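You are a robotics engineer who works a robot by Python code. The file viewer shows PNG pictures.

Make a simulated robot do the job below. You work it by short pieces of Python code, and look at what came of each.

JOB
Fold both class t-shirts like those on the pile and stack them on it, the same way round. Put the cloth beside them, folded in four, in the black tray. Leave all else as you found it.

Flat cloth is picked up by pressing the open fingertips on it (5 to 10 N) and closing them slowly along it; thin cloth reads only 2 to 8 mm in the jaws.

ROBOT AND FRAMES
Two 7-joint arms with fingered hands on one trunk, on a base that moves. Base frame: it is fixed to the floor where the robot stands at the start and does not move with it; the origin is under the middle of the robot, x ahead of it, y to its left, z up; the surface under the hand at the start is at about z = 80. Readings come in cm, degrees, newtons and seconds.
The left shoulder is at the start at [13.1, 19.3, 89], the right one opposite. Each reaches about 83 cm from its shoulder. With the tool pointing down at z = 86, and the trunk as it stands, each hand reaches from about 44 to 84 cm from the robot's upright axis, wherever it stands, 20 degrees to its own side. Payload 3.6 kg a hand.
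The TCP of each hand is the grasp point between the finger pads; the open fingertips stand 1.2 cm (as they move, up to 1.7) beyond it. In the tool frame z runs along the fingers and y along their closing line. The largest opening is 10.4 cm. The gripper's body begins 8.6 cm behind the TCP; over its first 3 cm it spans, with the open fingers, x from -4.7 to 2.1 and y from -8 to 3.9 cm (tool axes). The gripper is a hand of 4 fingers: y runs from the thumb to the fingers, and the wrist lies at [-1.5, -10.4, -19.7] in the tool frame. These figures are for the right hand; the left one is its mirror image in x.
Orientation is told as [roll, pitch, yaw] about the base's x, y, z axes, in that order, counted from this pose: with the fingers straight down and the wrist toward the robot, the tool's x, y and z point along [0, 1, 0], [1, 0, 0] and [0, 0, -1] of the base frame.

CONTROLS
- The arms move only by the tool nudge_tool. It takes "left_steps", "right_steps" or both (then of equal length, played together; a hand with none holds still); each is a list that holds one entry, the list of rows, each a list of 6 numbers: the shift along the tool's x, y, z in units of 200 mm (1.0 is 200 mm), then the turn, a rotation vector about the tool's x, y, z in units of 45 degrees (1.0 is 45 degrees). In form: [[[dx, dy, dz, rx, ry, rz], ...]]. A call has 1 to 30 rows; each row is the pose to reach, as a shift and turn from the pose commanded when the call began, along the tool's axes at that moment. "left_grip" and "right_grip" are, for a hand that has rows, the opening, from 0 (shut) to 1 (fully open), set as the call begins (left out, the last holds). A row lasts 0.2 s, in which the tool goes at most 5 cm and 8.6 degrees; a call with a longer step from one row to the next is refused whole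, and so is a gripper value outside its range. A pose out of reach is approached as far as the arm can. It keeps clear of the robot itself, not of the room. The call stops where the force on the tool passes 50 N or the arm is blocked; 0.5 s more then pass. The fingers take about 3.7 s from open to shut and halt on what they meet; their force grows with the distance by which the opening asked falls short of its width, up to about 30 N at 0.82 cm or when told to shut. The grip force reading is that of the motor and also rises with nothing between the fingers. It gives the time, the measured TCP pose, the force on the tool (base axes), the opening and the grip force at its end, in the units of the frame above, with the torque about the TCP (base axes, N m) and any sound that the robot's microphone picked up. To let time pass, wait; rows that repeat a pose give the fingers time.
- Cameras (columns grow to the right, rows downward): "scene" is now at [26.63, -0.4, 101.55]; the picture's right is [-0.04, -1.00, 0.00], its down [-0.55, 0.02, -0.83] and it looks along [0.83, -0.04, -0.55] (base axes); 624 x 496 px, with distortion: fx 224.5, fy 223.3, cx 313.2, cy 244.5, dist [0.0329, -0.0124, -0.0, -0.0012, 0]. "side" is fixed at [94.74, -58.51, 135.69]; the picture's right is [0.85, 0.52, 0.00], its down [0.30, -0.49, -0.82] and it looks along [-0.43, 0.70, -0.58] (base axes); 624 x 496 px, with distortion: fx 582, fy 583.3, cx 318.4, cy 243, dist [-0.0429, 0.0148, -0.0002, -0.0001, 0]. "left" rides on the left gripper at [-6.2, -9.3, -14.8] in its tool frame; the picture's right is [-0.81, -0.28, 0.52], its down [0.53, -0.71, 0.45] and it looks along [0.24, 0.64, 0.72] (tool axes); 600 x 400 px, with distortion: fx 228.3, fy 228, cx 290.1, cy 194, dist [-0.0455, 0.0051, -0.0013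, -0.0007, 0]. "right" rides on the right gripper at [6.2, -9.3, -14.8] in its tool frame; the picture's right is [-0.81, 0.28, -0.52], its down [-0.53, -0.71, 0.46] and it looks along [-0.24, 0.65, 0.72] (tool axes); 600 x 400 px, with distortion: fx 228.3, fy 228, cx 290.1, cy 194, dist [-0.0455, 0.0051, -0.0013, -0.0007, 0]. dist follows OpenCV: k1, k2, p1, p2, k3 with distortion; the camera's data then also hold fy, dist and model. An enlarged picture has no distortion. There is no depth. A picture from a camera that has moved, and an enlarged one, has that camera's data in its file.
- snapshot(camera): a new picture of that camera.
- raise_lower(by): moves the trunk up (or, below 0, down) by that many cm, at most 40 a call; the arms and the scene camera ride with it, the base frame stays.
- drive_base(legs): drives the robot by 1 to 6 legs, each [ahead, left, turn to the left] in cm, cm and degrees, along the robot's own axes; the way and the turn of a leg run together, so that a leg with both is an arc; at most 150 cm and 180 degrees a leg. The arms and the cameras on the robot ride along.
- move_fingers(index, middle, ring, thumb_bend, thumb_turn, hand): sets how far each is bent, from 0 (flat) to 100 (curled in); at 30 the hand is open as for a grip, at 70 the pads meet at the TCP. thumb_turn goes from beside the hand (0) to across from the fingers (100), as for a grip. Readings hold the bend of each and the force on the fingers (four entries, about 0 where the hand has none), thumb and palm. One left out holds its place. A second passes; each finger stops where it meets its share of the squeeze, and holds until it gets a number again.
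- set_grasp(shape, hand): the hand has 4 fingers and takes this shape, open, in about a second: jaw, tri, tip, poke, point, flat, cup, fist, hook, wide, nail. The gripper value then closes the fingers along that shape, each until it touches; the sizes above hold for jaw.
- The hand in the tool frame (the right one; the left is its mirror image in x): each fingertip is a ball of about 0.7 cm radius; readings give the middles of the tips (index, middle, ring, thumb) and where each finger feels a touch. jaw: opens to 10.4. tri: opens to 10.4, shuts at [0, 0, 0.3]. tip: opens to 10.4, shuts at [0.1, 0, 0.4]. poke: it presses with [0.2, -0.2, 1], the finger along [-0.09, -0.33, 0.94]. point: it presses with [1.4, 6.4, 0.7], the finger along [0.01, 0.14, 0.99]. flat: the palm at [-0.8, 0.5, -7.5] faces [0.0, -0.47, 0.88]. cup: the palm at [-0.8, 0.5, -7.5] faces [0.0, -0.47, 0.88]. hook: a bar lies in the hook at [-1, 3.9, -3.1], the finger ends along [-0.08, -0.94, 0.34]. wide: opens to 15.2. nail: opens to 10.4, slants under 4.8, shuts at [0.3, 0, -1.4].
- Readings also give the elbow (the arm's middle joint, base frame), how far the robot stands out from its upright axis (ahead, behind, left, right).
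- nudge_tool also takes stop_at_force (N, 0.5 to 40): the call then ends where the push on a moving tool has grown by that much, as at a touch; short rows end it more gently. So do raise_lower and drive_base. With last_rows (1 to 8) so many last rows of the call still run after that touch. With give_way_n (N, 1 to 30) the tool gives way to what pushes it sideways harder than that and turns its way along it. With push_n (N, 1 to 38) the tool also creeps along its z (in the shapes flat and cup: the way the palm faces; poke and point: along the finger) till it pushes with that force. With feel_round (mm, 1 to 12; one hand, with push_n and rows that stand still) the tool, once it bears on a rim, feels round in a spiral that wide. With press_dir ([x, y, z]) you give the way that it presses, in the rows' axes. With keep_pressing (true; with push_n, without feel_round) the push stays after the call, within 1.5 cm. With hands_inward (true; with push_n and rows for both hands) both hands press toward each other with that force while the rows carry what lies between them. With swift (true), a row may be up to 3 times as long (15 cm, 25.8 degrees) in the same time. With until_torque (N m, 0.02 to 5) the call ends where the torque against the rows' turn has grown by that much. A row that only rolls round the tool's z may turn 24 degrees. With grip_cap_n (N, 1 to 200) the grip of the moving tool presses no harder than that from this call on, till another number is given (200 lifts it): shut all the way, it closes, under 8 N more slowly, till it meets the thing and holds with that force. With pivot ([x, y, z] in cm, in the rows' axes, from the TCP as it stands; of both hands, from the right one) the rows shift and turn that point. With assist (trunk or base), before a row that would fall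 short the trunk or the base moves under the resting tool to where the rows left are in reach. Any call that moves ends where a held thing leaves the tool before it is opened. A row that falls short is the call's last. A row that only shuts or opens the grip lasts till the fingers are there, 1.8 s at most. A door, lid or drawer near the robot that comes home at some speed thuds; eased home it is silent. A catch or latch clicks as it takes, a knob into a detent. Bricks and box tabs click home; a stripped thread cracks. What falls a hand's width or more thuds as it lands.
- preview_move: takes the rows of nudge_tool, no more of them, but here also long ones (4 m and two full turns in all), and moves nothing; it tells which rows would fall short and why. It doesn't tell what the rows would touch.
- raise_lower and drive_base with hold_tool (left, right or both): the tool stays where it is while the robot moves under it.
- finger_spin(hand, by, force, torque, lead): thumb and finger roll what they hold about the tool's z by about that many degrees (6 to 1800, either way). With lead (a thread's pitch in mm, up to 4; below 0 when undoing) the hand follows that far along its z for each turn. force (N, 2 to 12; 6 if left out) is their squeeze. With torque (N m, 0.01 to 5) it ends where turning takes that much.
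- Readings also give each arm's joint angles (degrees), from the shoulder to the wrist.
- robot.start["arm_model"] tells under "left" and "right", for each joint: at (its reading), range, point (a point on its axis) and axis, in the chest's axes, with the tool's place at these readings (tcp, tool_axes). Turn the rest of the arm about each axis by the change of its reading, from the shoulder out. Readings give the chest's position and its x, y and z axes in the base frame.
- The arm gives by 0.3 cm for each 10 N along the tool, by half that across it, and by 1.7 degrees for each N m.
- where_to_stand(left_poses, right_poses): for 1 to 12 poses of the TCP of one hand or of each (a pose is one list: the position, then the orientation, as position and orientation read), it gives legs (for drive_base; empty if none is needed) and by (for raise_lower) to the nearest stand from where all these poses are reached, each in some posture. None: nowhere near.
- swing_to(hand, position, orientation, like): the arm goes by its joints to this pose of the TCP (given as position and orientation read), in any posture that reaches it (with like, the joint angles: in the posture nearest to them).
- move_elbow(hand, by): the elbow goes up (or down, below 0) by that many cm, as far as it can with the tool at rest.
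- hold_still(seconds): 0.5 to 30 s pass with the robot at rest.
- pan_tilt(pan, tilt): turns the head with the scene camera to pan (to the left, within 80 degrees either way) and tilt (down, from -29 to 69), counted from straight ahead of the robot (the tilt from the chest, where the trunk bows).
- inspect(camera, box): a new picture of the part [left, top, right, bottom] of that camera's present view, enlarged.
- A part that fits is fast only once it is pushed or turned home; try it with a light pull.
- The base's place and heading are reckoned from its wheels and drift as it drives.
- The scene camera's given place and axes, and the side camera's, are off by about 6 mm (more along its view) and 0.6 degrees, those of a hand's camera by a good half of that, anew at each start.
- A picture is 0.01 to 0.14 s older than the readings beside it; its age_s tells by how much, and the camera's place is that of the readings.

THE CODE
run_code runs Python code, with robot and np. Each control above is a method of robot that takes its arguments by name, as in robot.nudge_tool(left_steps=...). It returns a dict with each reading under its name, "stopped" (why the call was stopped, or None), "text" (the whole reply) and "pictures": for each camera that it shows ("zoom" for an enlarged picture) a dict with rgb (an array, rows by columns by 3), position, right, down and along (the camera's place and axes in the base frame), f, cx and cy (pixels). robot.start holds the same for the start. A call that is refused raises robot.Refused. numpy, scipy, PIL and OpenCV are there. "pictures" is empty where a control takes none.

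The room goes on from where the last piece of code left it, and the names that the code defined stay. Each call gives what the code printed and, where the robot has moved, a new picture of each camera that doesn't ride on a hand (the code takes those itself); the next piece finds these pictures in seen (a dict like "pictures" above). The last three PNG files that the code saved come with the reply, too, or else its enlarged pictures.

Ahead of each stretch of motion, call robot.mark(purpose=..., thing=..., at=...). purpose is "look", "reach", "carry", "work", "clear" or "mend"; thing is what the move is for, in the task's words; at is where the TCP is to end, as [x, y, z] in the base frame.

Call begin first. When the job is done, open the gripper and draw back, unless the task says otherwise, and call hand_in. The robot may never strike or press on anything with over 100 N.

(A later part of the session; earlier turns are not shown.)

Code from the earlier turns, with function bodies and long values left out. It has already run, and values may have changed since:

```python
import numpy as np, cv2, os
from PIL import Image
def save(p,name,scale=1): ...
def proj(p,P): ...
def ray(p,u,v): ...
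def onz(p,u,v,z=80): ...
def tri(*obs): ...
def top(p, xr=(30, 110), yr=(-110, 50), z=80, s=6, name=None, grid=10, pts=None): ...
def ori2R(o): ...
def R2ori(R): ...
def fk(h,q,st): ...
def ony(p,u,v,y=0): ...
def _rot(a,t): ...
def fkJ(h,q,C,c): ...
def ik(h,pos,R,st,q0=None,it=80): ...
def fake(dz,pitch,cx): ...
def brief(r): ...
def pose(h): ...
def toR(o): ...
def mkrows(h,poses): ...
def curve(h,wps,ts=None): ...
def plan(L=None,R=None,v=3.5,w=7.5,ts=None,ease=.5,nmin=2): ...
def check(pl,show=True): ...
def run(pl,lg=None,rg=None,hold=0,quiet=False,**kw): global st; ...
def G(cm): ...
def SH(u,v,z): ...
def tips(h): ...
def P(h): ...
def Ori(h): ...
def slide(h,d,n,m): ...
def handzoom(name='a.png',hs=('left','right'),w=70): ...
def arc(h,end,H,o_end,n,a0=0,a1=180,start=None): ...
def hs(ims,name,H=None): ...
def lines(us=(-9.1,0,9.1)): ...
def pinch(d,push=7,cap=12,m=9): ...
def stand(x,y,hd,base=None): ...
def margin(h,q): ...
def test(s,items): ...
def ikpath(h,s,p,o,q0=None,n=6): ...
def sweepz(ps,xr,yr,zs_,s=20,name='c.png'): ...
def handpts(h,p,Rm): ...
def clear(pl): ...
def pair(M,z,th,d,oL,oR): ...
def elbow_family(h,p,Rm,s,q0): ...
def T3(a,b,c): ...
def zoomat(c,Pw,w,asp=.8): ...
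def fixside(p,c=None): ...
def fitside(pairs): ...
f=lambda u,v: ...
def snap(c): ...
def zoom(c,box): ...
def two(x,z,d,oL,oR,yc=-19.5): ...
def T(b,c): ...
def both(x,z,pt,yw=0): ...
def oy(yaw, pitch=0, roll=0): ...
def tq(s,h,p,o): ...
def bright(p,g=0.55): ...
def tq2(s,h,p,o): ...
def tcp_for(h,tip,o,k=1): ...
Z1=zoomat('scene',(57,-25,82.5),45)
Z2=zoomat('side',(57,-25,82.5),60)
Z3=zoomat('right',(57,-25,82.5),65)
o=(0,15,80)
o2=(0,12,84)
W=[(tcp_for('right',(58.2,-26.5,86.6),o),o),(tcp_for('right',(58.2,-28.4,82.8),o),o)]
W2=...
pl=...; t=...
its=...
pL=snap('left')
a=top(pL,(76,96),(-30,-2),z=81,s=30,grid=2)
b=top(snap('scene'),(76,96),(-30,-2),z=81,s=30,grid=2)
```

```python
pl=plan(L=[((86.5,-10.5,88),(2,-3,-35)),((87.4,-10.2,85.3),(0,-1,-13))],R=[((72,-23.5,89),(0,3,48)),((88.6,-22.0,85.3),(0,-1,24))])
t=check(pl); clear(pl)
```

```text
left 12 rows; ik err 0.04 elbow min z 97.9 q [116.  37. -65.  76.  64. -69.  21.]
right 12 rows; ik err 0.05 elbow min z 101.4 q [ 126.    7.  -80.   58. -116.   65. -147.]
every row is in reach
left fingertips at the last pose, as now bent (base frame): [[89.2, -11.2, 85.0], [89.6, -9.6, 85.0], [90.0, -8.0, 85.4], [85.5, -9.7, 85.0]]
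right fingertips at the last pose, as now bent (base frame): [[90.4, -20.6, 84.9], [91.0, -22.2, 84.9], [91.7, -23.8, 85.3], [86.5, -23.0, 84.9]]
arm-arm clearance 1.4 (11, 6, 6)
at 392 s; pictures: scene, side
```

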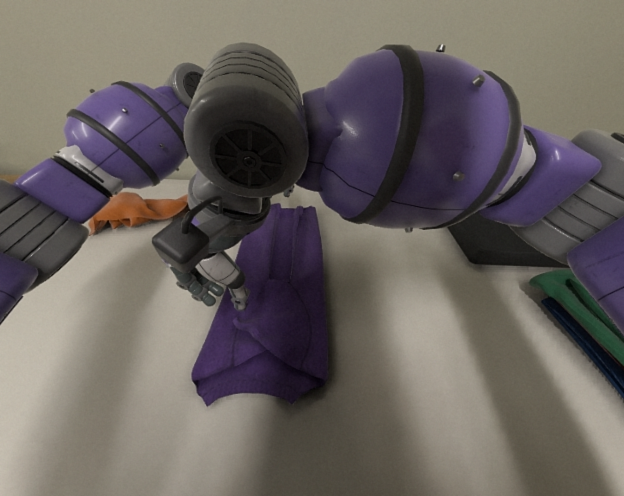

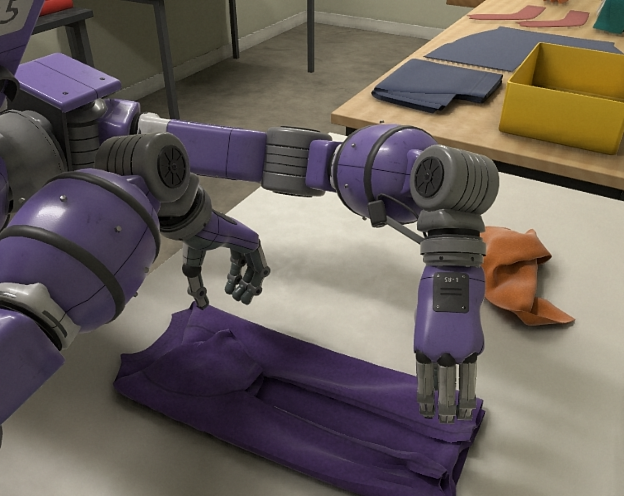

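```python
pl=plan(L=[((86.5,-10.5,88),(2,-3,-36)),((87.4,-10.2,85.3),(0,-1,-16))],R=[((72,-23.5,89),(0,3,48)),((88.6,-22.0,85.3),(0,-1,25))])
t=check(pl,False); clear(pl)
if t.startswith('every'):
    robot.mark(purpose='reach',thing='purple t-shirt',at=[87.4,-10.2,85.3])
    run(pl,lg=G(3.2),rg=G(3.2))
    pL=snap('left'); pR=snap('right')
    a=top(pL,(78,96),(-28,-4),z=81,s=32,grid=2,pts=list(tips('left'))+list(tips('right'))); b=top(pR,(78,96),(-28,-4),z=81,s=32,grid=2,pts=list(tips('left'))+list(tips('right')))
    Image.fromarray(bright(np.hstack([a,b]),.7)).save('b.png')
    a=top(snap('scene'),(40,96),(-40,0),z=81,s=14,grid=5); save(bright(a,.7),'a.png')
```

```text
arm-arm clearance 2.1 (11, 6, 6)
{'clock': 394.5, 'stopped': None, 'robot x, y, heading': [18.34, -31.1, 2.8], 'chest position': [26.21, -30.74, 102.65]}
left pos [87.39, -10.2, 85.36] ori [0.1, -1.1, -16.3] F [0.0, 0.2, 0.0] open 3.3 gf 0.1 ff [0.1, 0.0, 0.0, 0.1, 0.0, 0.0] elb [52.2, 6.6, 97.8]
right pos [88.6, -22.16, 85.18] ori [0.0, -1.0, 24.9] F [-0.2, 0.2, 0.3] open 3.17 gf 0.2 ff [0.1, 0.0, 0.1, 0.0, 0.0, 0.0] elb [60.1, -49.2, 101.1]
at 395 s; pictures: scene, side, b.png, a.png
```

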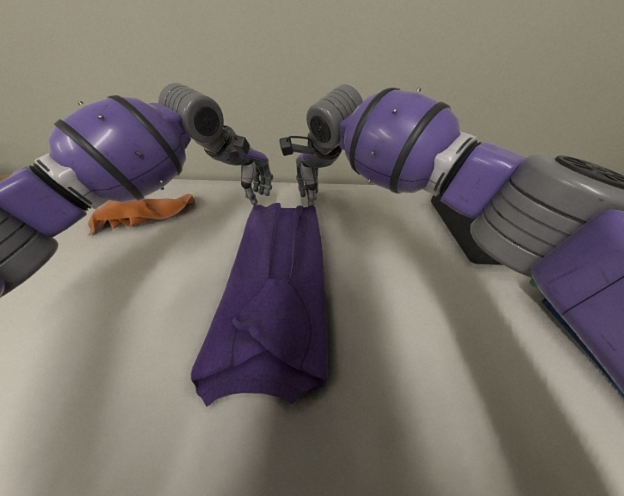

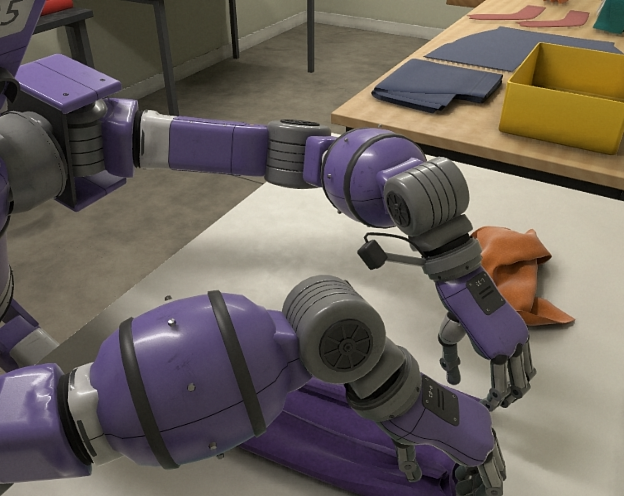

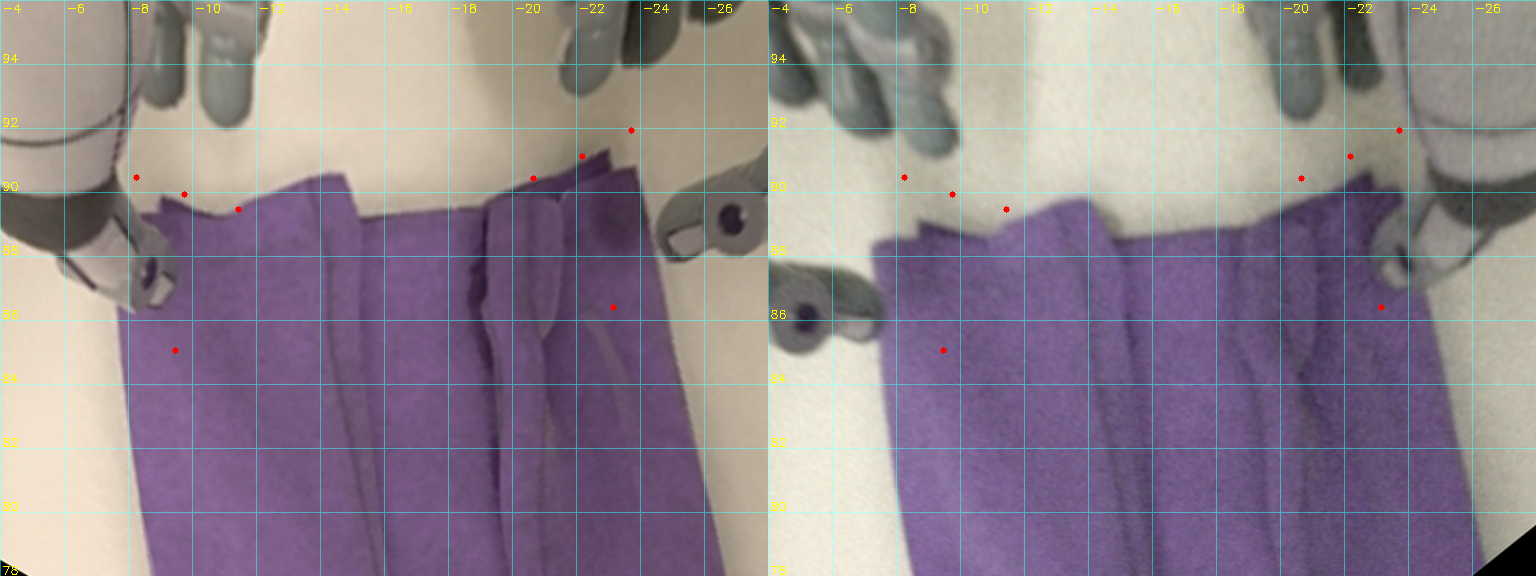

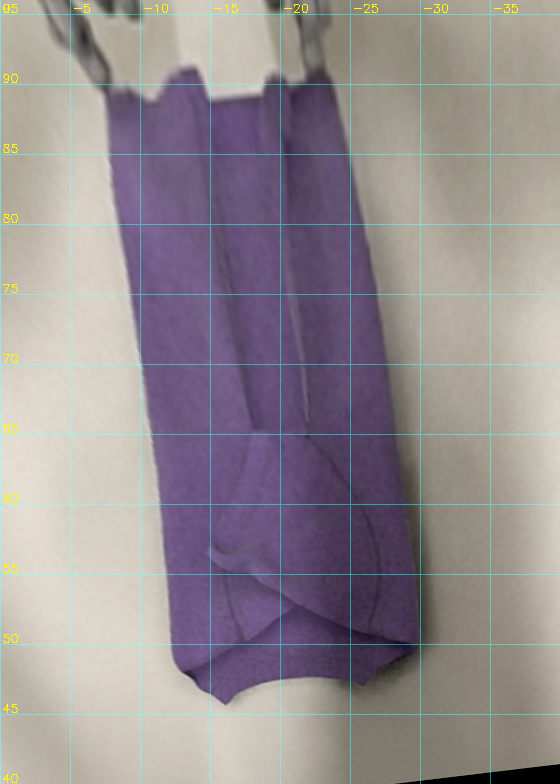

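```python
robot.mark(purpose='reach',thing='purple t-shirt',at=[87.8,-10.3,82])
pl=plan(L=[((87.8,-10.25,82.0),(0,0,-16))],R=[((89.0,-21.6,82.0),(0,0,26))],v=1.2); t=check(pl,False); clear(pl)
if t.startswith('every'):
    run(pl,quiet=True)
    pinch({'left':-1.3,'right':-1.3})
    hs([bright(zoom('left',[230,170,390,310])),bright(zoom('right',[190,170,350,310]))],'a.png',H=600)
```

```text
arm-arm clearance 1.7 (3, 6, 6)
left down [ 87.79 -10.23  81.42] [0.0, 0.2, 6.0] [[89.9, -11.5, 81.1], [90.3, -9.8, 81.1], [90.8, -8.3, 81.5], [85.6, -9.5, 81.1]]
right down [ 88.91 -21.53  81.48] [-0.3, 0.0, 6.6] [[90.7, -20.0, 81.0], [91.4, -21.5, 81.1], [92.3, -23.0, 81.5], [86.7, -22.6, 81.2]]
{'clock': 399.2, 'stopped': None, 'robot x, y, heading': [18.34, -31.1, 2.8], 'chest position': [26.13, -30.76, 102.66]}
left pos [86.63, -9.95, 81.5] ori [-0.1, -0.4, -16.1] F [0.9, -0.5, 7.4] open 0.0 gf 11.7 ff [0.1, 0.0, 0.0, 0.0, 0.1, 0.1] elb [51.5, 7.1, 95.9]
right pos [87.77, -22.07, 81.54] ori [0.4, -0.2, 25.9] F [0.0, 0.7, 6.3] open 0.0 gf 12.1 ff [0.1, 0.1, 0.1, 0.1, 0.1, 0.0] elb [60.0, -49.8, 99.2]
left [[-0.86, 0.42, 0.51], [1.27, 0.39, 0.45], [2.65, -0.09, -0.06], [0.16, -1.02, 0.43]]
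right [[0.65, 0.44, 0.52], [-1.05, 0.39, 0.38], [-2.65, 0.0, 0.1], [-0.01, -1.13, 0.3]]
at 399 s; pictures: scene, side, a.png
```

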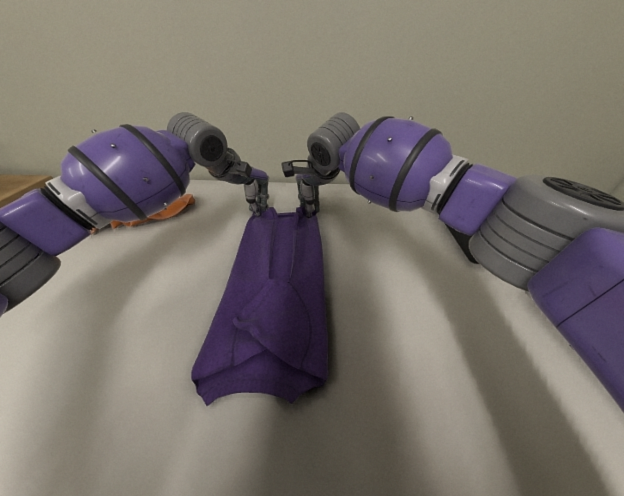

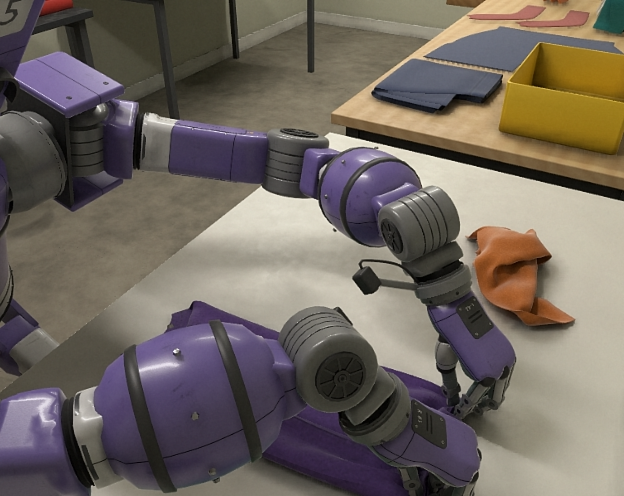

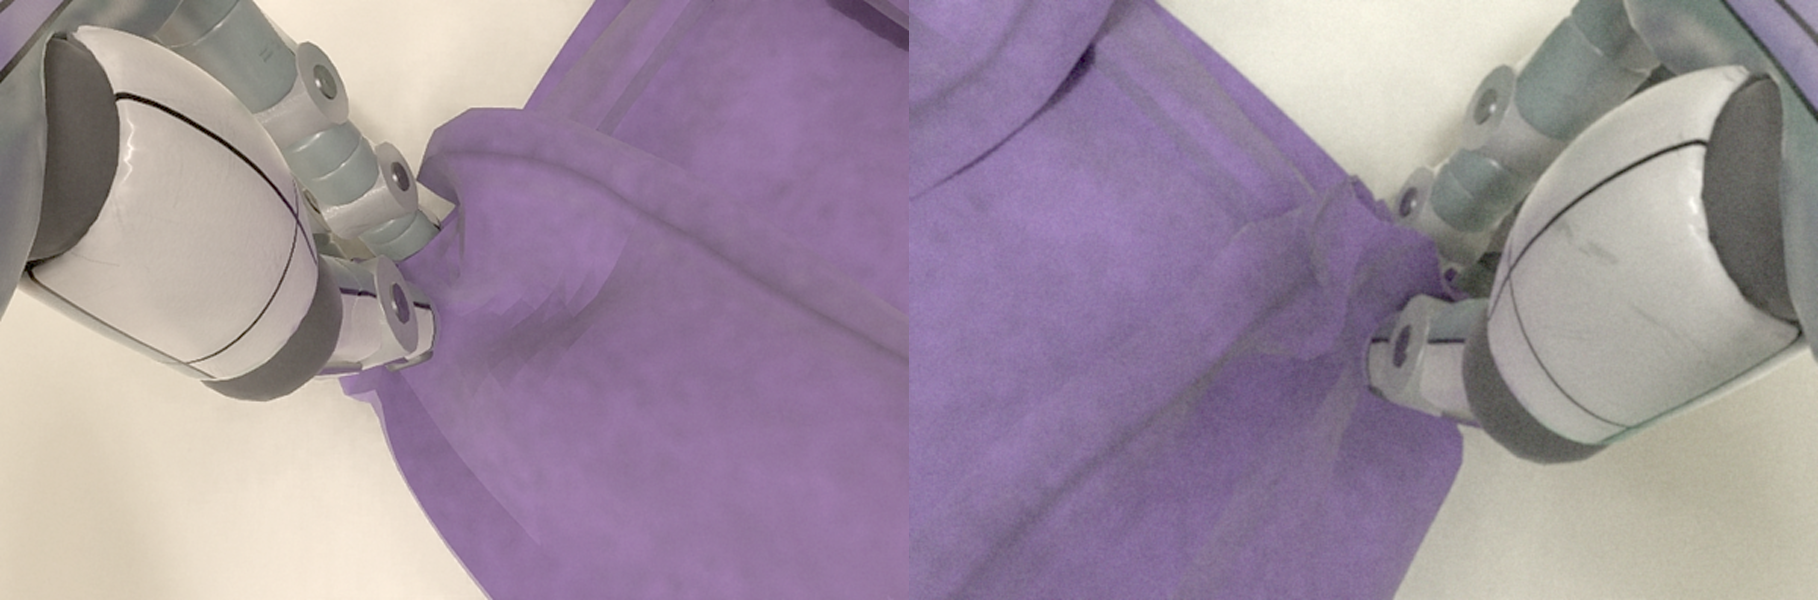

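```python
u=np.array([np.cos(np.radians(7.3)),np.sin(np.radians(7.3)),0])
pL0,pR0=P('left').copy(),P('right').copy()
n=18
EL=pL0-34.5*u+[0,-0.2,2.8]; ER=pR0-34.5*u+[0,-0.4,2.8]
AL=arc('left',EL,13.6,(0,-16,-16),n); AR=arc('right',ER,13.6,(0,-16,26),n)
pl={'left':AL[:6],'right':AR[:6]}; t=check(pl); clear(pl); print(EL,ER,AL[5][0],AL[11][0])
if t.startswith('every'):
    robot.mark(purpose='work',thing='purple t-shirt',at=EL.round(1).tolist())
    run(pl)
    hs([bright(zoomat('side',(78,-16,87),150)),bright(snap('left'))],'a.png',H=620)
```

```text
left 6 rows; ik err 0.0 elbow min z 96.8 q [120.  50. -59. 104.  69. -79.  31.]
right 6 rows; ik err 0.0 elbow min z 100.3 q [ 132.   20.  -76.   91. -116.   77. -131.]
every row is in reach
left fingertips at the last pose, as now bent (base frame): [[78.3, -12.0, 93.1], [78.8, -10.1, 93.1], [78.8, -8.5, 93.5], [77.2, -10.8, 93.0]]
right fingertips at the last pose, as now bent (base frame): [[79.3, -22.4, 93.1], [80.1, -23.9, 93.2], [80.4, -25.6, 93.5], [78.3, -23.7, 93.2]]
arm-arm clearance 2.8 (0, 6, 6)
[ 52.40964173 -14.533729    84.3       ] [ 53.54964173 -26.853729    84.34      ] [ 78.07491043 -11.09593225  93.97794549] [ 60.9647313  -13.38779675  95.37794549]
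{'clock': 401.1, 'stopped': None, 'robot x, y, heading': [18.35, -31.1, 2.8], 'chest position': [26.23, -30.72, 102.72]}
left pos [78.13, -11.1, 93.48] ori [0.0, -5.3, -15.7] F [0.1, 0.1, -0.3] open 0.0 gf 11.8 ff [0.0, 0.1, 0.0, 0.1, 0.0, 0.0] elb [47.8, 11.8, 100.0]
right pos [79.28, -23.27, 93.56] ori [0.1, -5.4, 25.7] F [0.1, 0.6, 0.0] open 0.0 gf 12.1 ff [0.1, 0.1, 0.0, 0.0, 0.1, 0.0] elb [59.3, -56.3, 104.8]
at 401 s; pictures: scene, side, a.png
```

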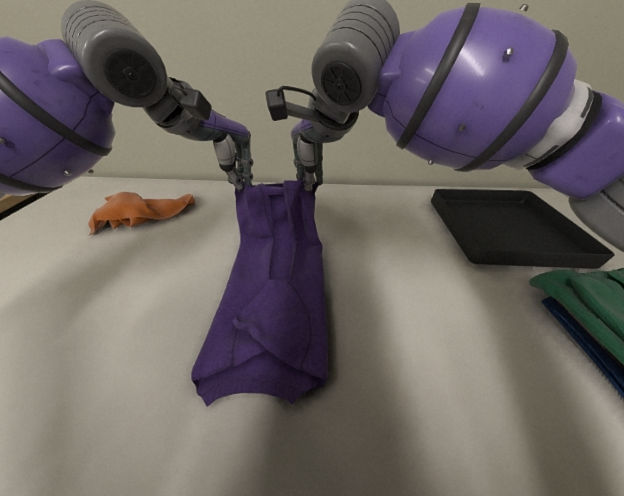

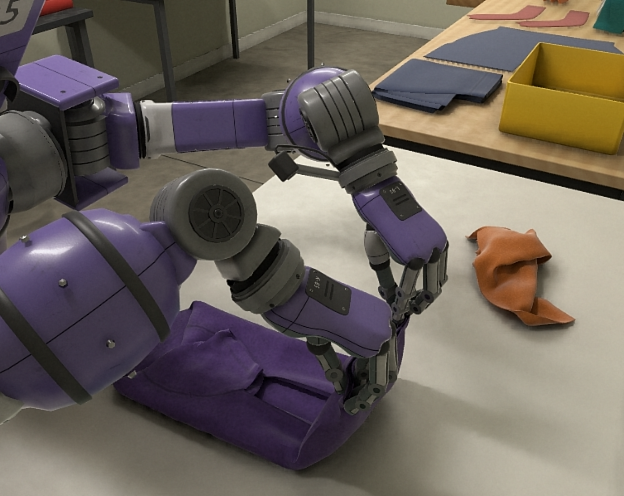

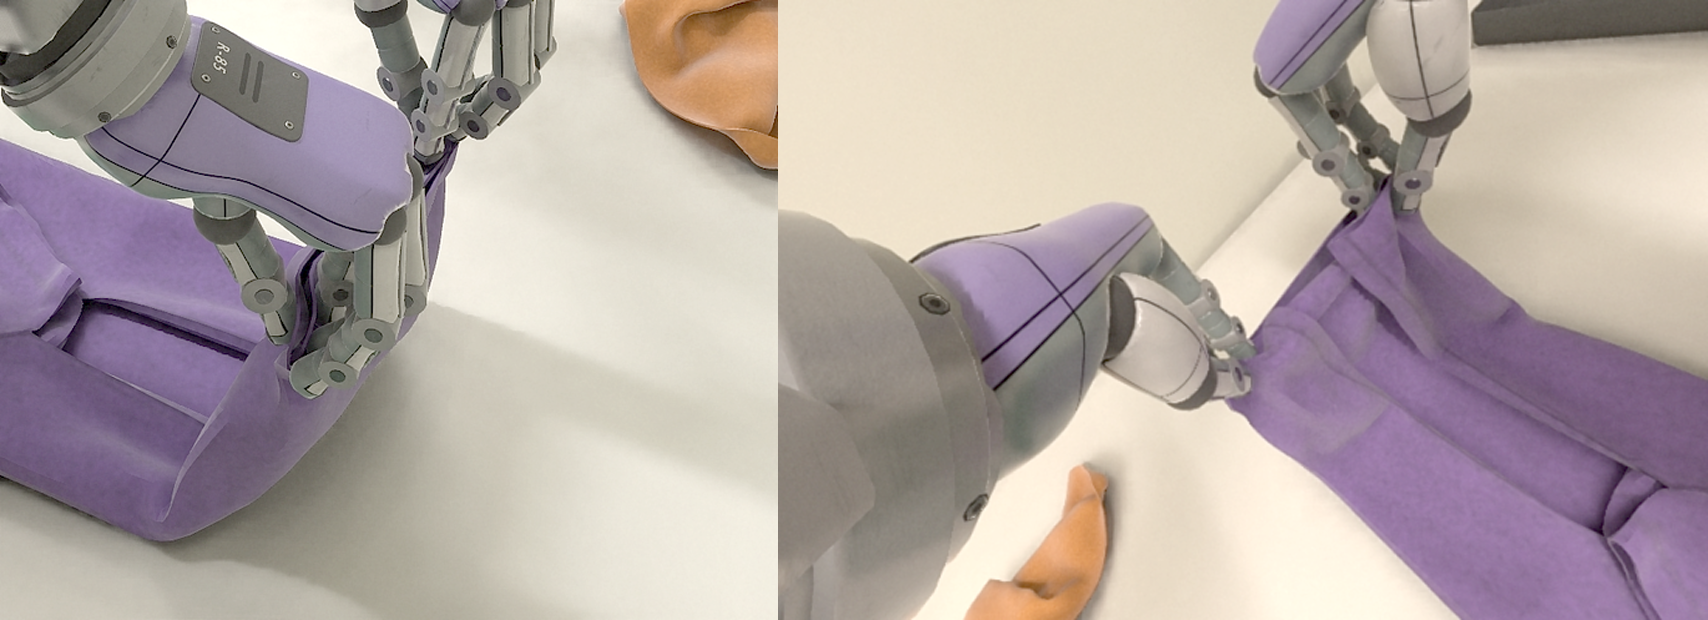

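```python
st=robot.drive_base(legs=[[-17.2,-1.46,0]]); brief(st)
pl=plan(L=[(AL[14][0]+[0,0,-.6],AL[14][1]),(EL+[0,0,0.4],(0,-14,-16))],R=[(AR[14][0]+[0,0,-.6],AR[14][1]),(ER+[0,0,0.4],(0,-14,26))],v=2.5)
t=check(pl); clear(pl)
if t.startswith('every'):
    run(pl)
    pL=snap('left'); pR=snap('right'); pc=snap('scene'); ps=snap('side')
    ims=[top(p,(40,80),(-38,-2),z=81,s=12,grid=5) for p in (pL,pR,pc,ps)]
    Image.fromarray(bright(np.hstack(ims),.7)).save('b.png')
    hs([bright(zoomat('side',(58,-20,83),150)),bright(zoomat('scene',(55,-20,83),70))],'a.png',H=620)
```

```text
{'clock': 405.5, 'stopped': None, 'robot x, y, heading': [0.63, -33.37, 2.8], 'chest position': [8.82, -33.19, 102.73]}
left pos [60.72, -13.6, 93.51] ori [0.0, -5.2, -15.7] F [0.0, -0.3, -0.2] open 0.0 gf 12.0 ff [0.0, 0.0, 0.0, 0.0, 0.0, 0.0] elb [30.4, 9.4, 100.0]
right pos [61.89, -25.75, 93.57] ori [0.1, -5.4, 25.7] F [-0.3, 0.3, 0.2] open 0.0 gf 12.1 ff [0.0, 0.1, 0.1, 0.0, 0.0, 0.1] elb [41.9, -58.7, 104.8]
left 6 rows; ik err 0.0 elbow min z 96.4 q [102.  66. -62. 133.  49. -64.  50.]
right 6 rows; ik err 0.0 elbow min z 99.1 q [ 122.   29.  -85.  122. -141.   77. -107.]
every row is in reach
left fingertips at the last pose, as now bent (base frame): [[52.7, -15.5, 84.3], [53.1, -13.5, 84.3], [53.1, -12.0, 84.7], [51.7, -14.3, 84.2]]
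right fingertips at the last pose, as now bent (base frame): [[53.6, -25.9, 84.4], [54.5, -27.6, 84.4], [54.7, -29.3, 84.7], [52.6, -27.3, 84.2]]
arm-arm clearance 3.7 (0, 6, 6)
{'clock': 407.6, 'stopped': None, 'robot x, y, heading': [0.59, -33.38, 2.8], 'chest position': [8.77, -33.19, 102.73]}
left pos [52.33, -14.57, 84.68] ori [0.2, -14.1, -16.1] F [0.1, -0.1, 0.3] open 0.0 gf 12.3 ff [0.1, 0.0, 0.0, 0.0, 0.0, 0.0] elb [22.0, 14.3, 96.0]
right pos [53.42, -26.84, 84.75] ori [0.2, -13.7, 26.2] F [-0.1, 0.5, 0.8] open 0.0 gf 11.7 ff [0.0, 0.0, 0.0, 0.0, 0.0, 0.0] elb [40.4, -63.6, 98.9]
at 408 s; pictures: scene, side, b.png, a.png
```

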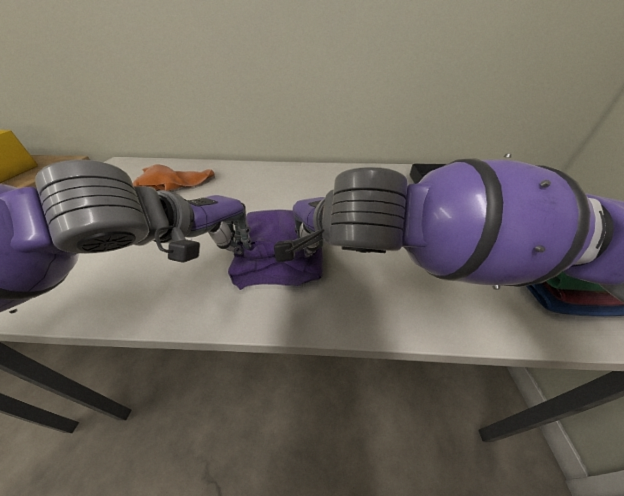

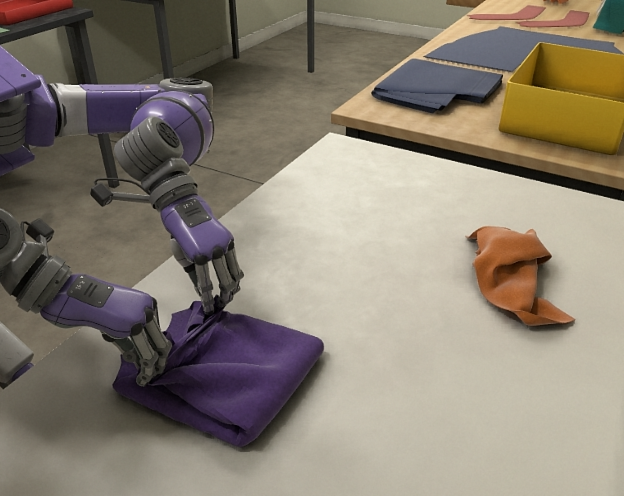

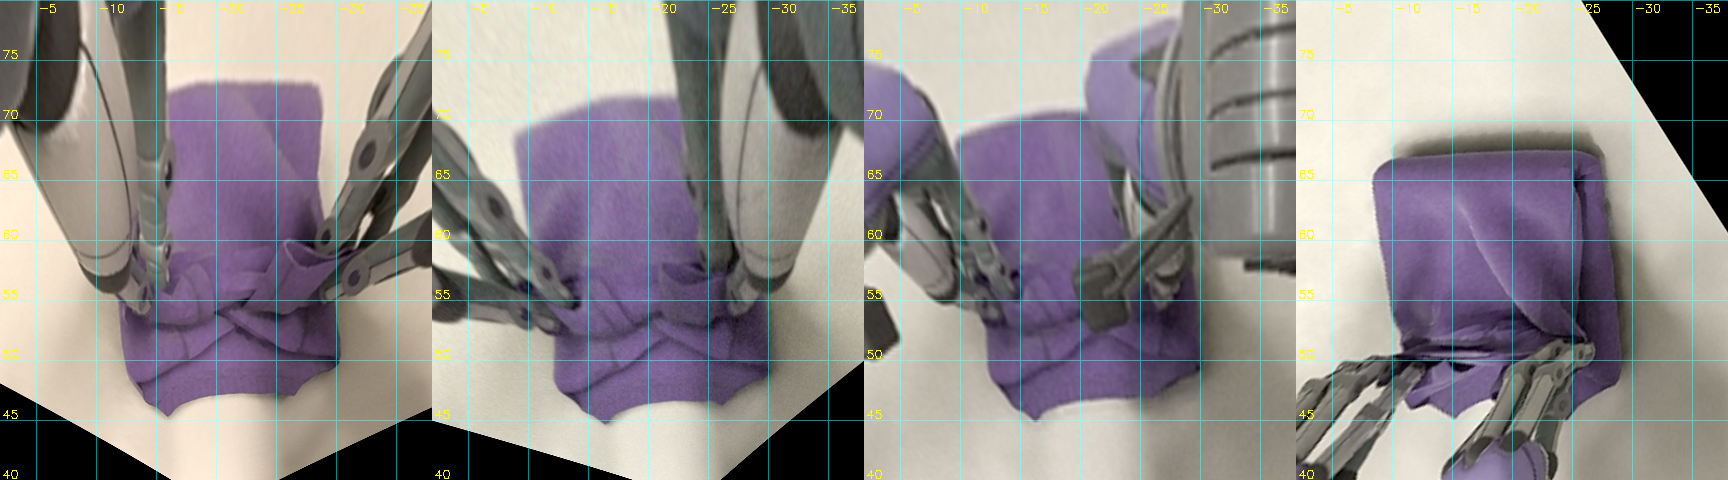

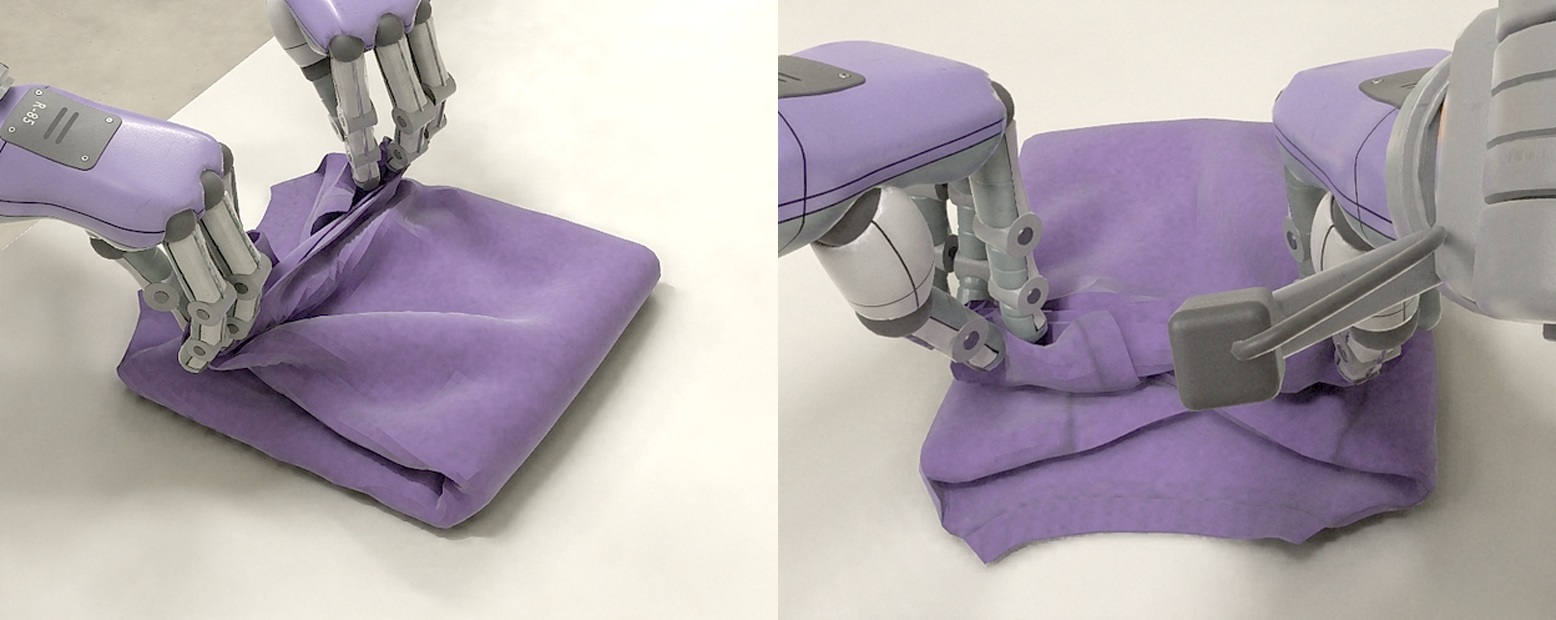

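```python
robot.mark(purpose='clear',thing='purple t-shirt',at=[48,-14,88])
pl0=plan(L=[(P('left')+[-.5,0,-.5],(0,-10,-18))],R=[(P('right')+[-.5,-.1,-.5],(0,-10,28))],v=1.0); 
pl=plan(L=[((49.0,-14.9,84.0),(0,-2,-22)),((46.8,-14.8,84.6),(0,2,-28)),((47.5,-13.8,88),(0,2,-40))],R=[((50.1,-27.4,84.0),(0,-2,32)),((47.9,-28.0,84.6),(0,2,36)),((49,-28.5,88),(0,2,46))],v=1.5)
t=check(pl); clear(pl)
if t.startswith('every'):
    run(pl0,quiet=True)
    run({h:[pose(h)]*2 for h in ('left','right')},lg=G(2.8),rg=G(2.8),quiet=True)
    pl=plan(L=[((49.0,-14.9,84.0),(0,-2,-22)),((46.8,-14.8,84.6),(0,2,-28)),((47.5,-13.8,88),(0,2,-40))],R=[((50.1,-27.4,84.0),(0,-2,32)),((47.9,-28.0,84.6),(0,2,36)),((49,-28.5,88),(0,2,46))],v=1.5)
    run(pl)
    pL=snap('left'); pR=snap('right'); pc=snap('scene'); ps=snap('side')
    ims=[top(p,(40,76),(-36,-6),z=81,s=15,grid=5) for p in (pL,pR,pc,ps)]
    Image.fromarray(bright(np.hstack(ims),.7)).save('b.png')
    hs([bright(zoomat('side',(56,-20,83),130)),bright(zoomat('scene',(53,-21,82),60))],'a.png',H=620)
```

```text
left 10 rows; ik err 0.04 elbow min z 96.1 q [110.  66. -57. 125.  86. -75.  15.]
right 10 rows; ik err 0.05 elbow min z 99.1 q [ 128.   31.  -78.  117. -108.   75. -136.]
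every row is in reach
left fingertips at the last pose, as now bent (base frame): [[47.4, -14.7, 87.5], [48.6, -13.1, 87.5], [49.3, -11.7, 88.0], [46.9, -13.1, 87.8]]
right fingertips at the last pose, as now bent (base frame): [[48.8, -27.7, 87.6], [50.1, -29.0, 87.5], [51.0, -30.4, 87.9], [48.3, -29.3, 87.7]]
arm-arm clearance 5.1 (0, 6, 6)
{'clock': 412.0, 'stopped': None, 'robot x, y, heading': [0.59, -33.38, 2.8], 'chest position': [8.77, -33.19, 102.76]}
left pos [47.52, -13.78, 88.01] ori [0.1, 2.0, -39.9] F [0.1, 0.3, 0.0] open 2.75 gf 0.1 ff [0.1, 0.0, 0.1, 0.0, 0.1, 0.0] elb [22.9, 14.3, 98.8]
right pos [49.05, -28.48, 88.0] ori [0.0, 2.0, 46.1] F [-0.4, 0.0, 0.2] open 2.97 gf 0.0 ff [0.0, 0.0, 0.0, 0.0, 0.0, 0.1] elb [40.1, -64.7, 102.4]
at 412 s; pictures: scene, side, b.png, a.png
```

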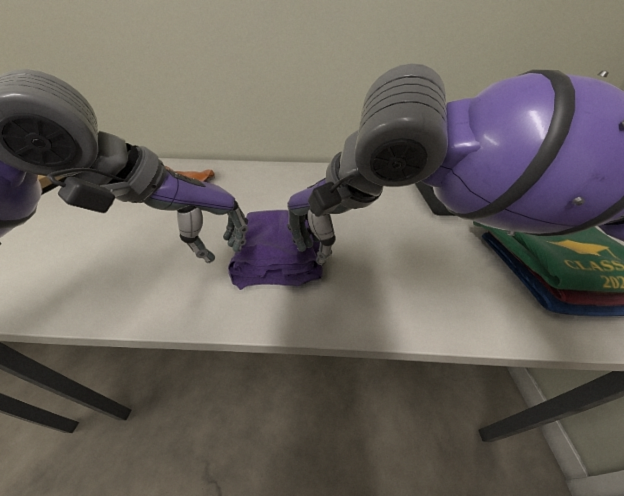

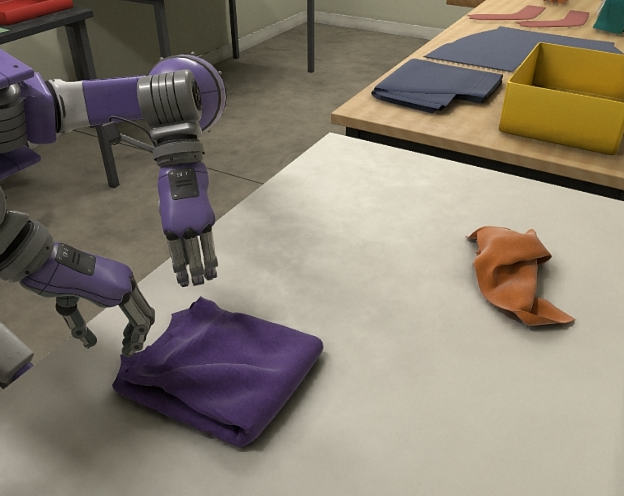

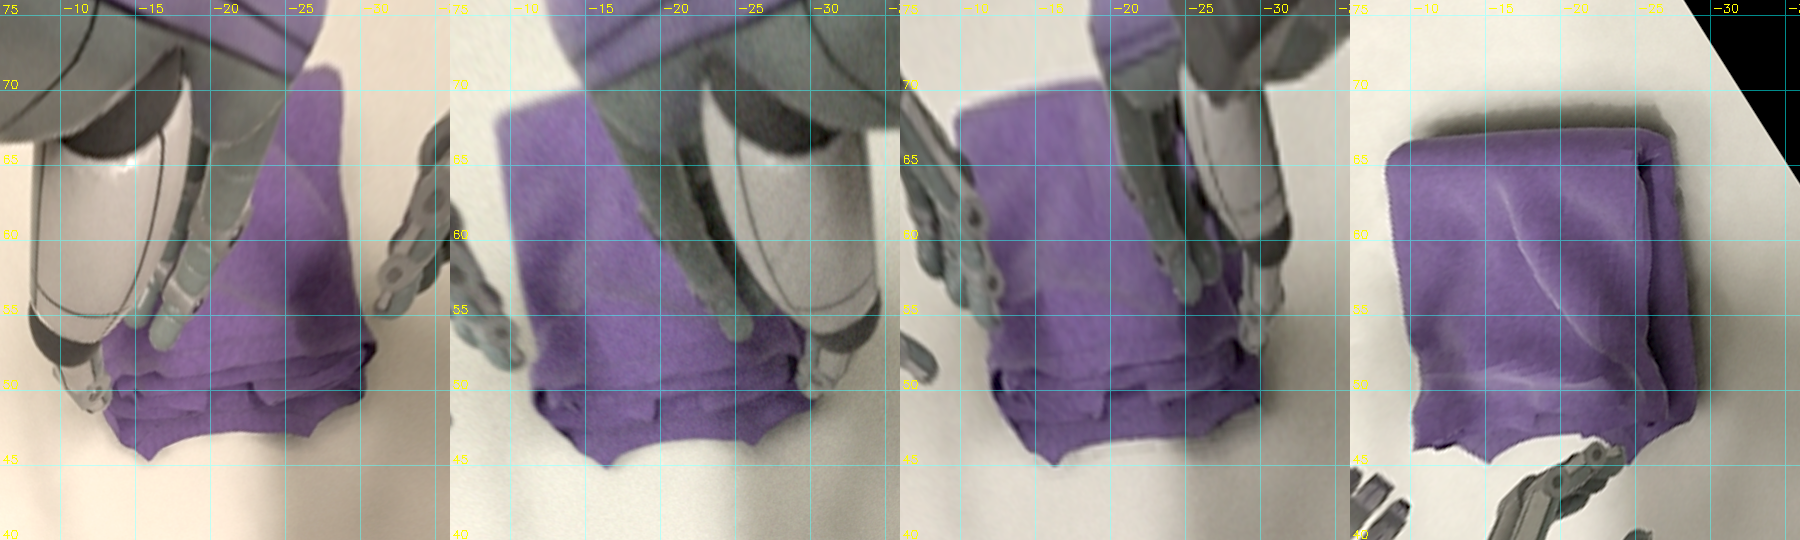

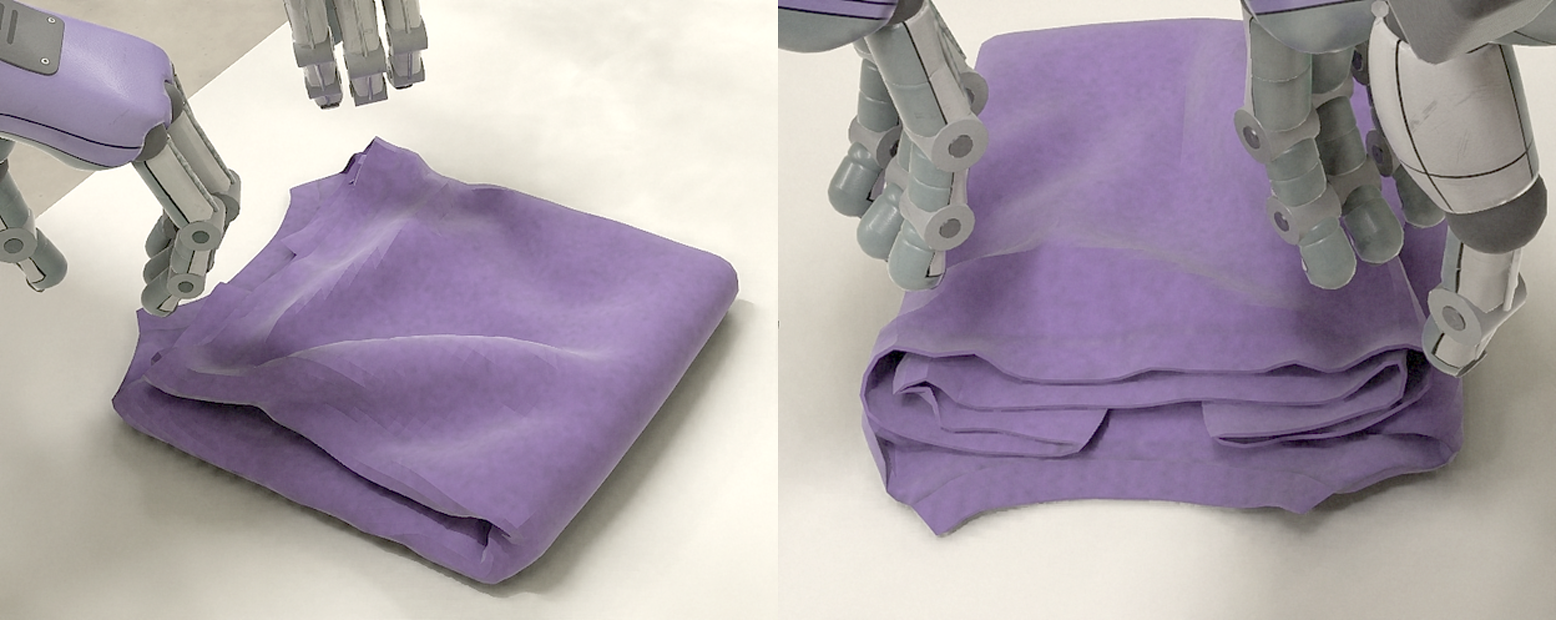

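```python
pl=plan(L=[((49.3,-14.1,86.0),(0,0,-25))],R=[((50.0,-27.6,86.0),(0,0,35))],v=1.5)
t=check(pl); clear(pl)
if t.startswith('every'):
    robot.mark(purpose='reach',thing='purple t-shirt',at=[49.3,-14.1,86])
    run(pl,lg=G(4.0),rg=G(4.0),hold=1)
    pL=snap('left'); pR=snap('right'); T=list(tips('left'))+list(tips('right'))
    a=top(pL,(42,58),(-34,-8),z=80.4,s=34,grid=2,pts=T); b=top(pR,(42,58),(-34,-8),z=80.4,s=34,grid=2,pts=T)
    c=top(pL,(42,58),(-34,-8),z=83,s=34,grid=2,pts=T); d=top(pR,(42,58),(-34,-8),z=83,s=34,grid=2,pts=T)
    Image.fromarray(bright(np.vstack([np.hstack([a,b]),np.hstack([c,d])]),.6)).save('b.png')
```

```text
left 3 rows; ik err 0.0 elbow min z 98.0 q [109.  64. -60. 128.  72. -74.  34.]
right 3 rows; ik err 0.05 elbow min z 101.5 q [ 126.   29.  -81.  118. -118.   78. -121.]
every row is in reach
left fingertips at the last pose, as now bent (base frame): [[51.0, -15.5, 85.6], [51.7, -14.0, 85.6], [52.5, -12.5, 86.0], [47.3, -13.2, 85.7]]
right fingertips at the last pose, as now bent (base frame): [[51.4, -26.0, 85.6], [52.4, -27.3, 85.7], [53.4, -28.6, 86.0], [48.2, -28.9, 85.7]]
arm-arm clearance 7.3 (2, 6, 6)
{'clock': 413.1, 'stopped': None, 'robot x, y, heading': [0.59, -33.38, 2.8], 'chest position': [8.76, -33.2, 102.77]}
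left pos [49.31, -14.12, 85.98] ori [0.1, -0.2, -25.1] F [0.1, 0.0, 0.1] open 3.83 gf 0.0 ff [0.1, 0.0, 0.0, 0.0, 0.1, 0.1] elb [23.5, 13.8, 97.8]
right pos [49.93, -27.61, 86.05] ori [0.0, 0.0, 35.1] F [-0.3, 0.1, 0.2] open 4.09 gf 0.1 ff [0.0, 0.0, 0.0, 0.0, 0.0, 0.1] elb [40.6, -63.4, 101.5]
at 413 s; pictures: scene, side, b.png
```

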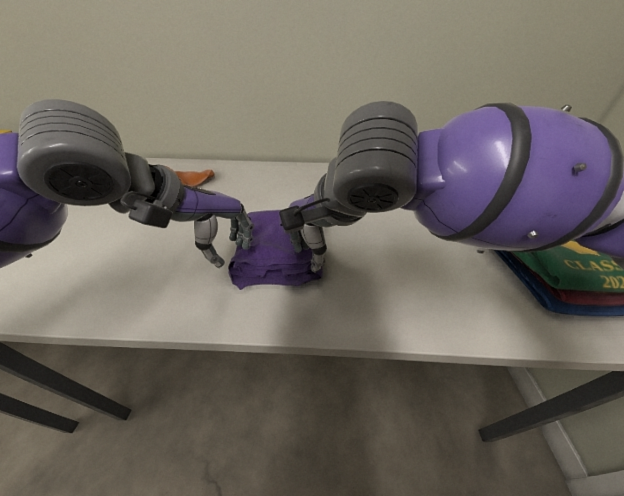

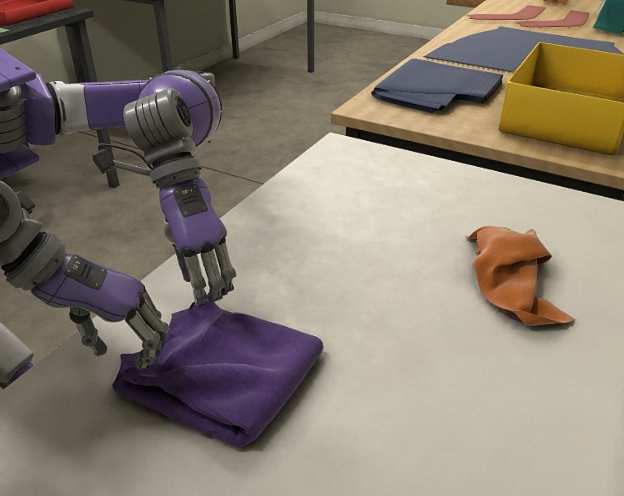

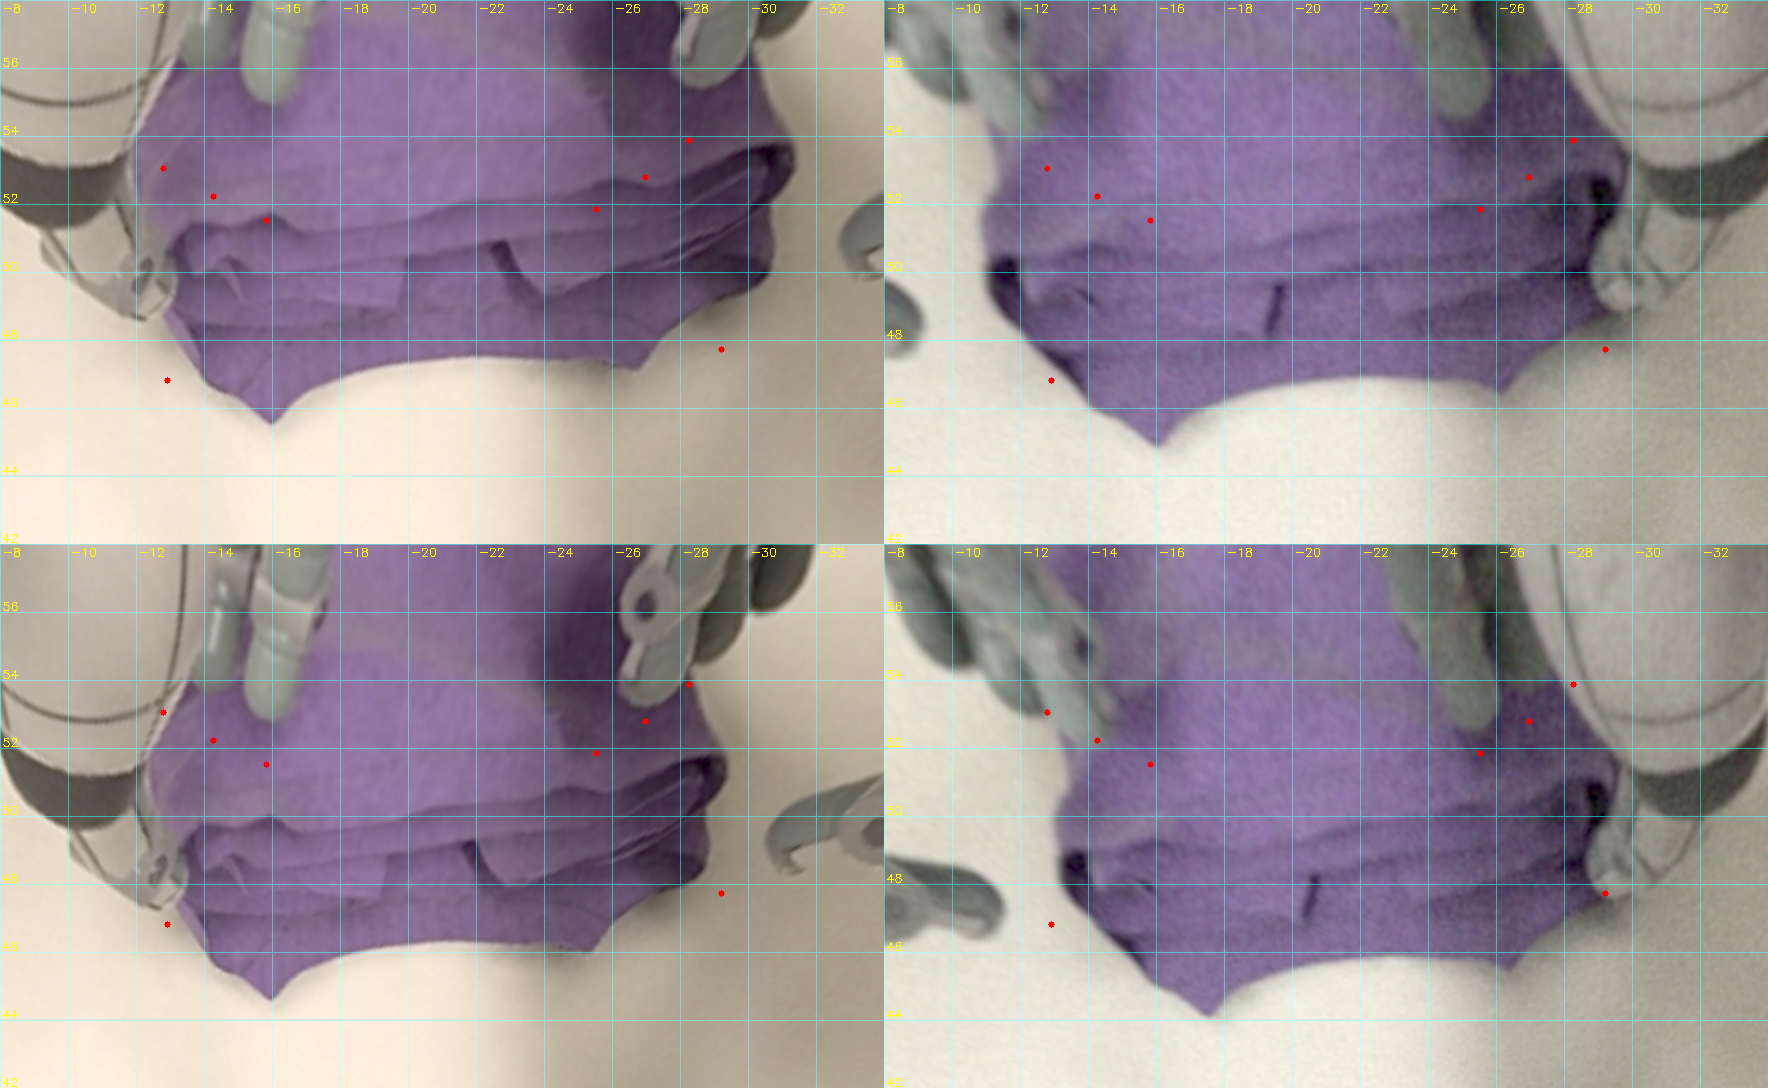

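```python
robot.mark(purpose='reach',thing='purple t-shirt',at=[49.9,-14.4,82])
pl=plan(L=[((49.9,-14.45,84.5),(0,-1,-25)),((49.9,-14.45,82.0),(0,-3,-25))],R=[((50.7,-27.15,84.5),(0,-1,35)),((50.7,-27.15,82.0),(0,-3,35))],v=.9)
t=check(pl,False); clear(pl)
if t.startswith('every'):
    run(pl,lg=G(5.2),rg=G(5.2),quiet=True)
    pinch({'left':1.9,'right':1.9},m=13)
    hs([bright(zoom('left',[220,150,420,320])),bright(zoom('right',[160,150,360,320]))],'a.png',H=600)
    save(bright(zoomat('side',(53,-20,83),110)),'b.png',1.4)
```

```text
arm-arm clearance 6.8 (1, 6, 6)
left down [ 49.94 -14.44  81.72] [0.8, 0.7, 5.2] [[52.8, -16.4, 81.5], [53.5, -14.9, 81.5], [54.1, -13.3, 82.0], [46.9, -13.0, 81.1]]
right down [ 50.74 -27.14  81.75] [-0.4, -0.5, 5.5] [[53.0, -24.8, 81.5], [54.1, -26.1, 81.6], [55.1, -27.5, 82.0], [48.0, -29.1, 81.3]]
{'clock': 418.9, 'stopped': None, 'robot x, y, heading': [0.59, -33.37, 2.8], 'chest position': [8.68, -33.21, 102.8]}
left pos [51.65, -15.25, 81.87] ori [-0.1, -3.3, -25.0] F [0.1, -0.7, 7.0] open 0.0 gf 12.4 ff [0.1, 0.0, 0.1, 0.0, 0.0, 0.0] elb [24.0, 13.3, 95.9]
right pos [52.21, -26.06, 81.87] ori [-0.2, -2.9, 35.2] F [-0.2, 1.7, 6.8] open 0.0 gf 12.2 ff [0.1, 0.0, 0.1, 0.0, 0.1, 0.0] elb [40.8, -62.5, 98.7]
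left [[-0.74, 0.81, 0.54], [1.09, 0.74, 0.45], [2.8, 0.1, 0.01], [-0.09, -1.03, 0.45]]
right [[0.49, 0.3, 0.41], [-1.08, 0.61, 0.41], [-2.79, 0.01, 0.0], [0.0, -1.23, 0.4]]
at 419 s; pictures: scene, side, a.png, b.png
```

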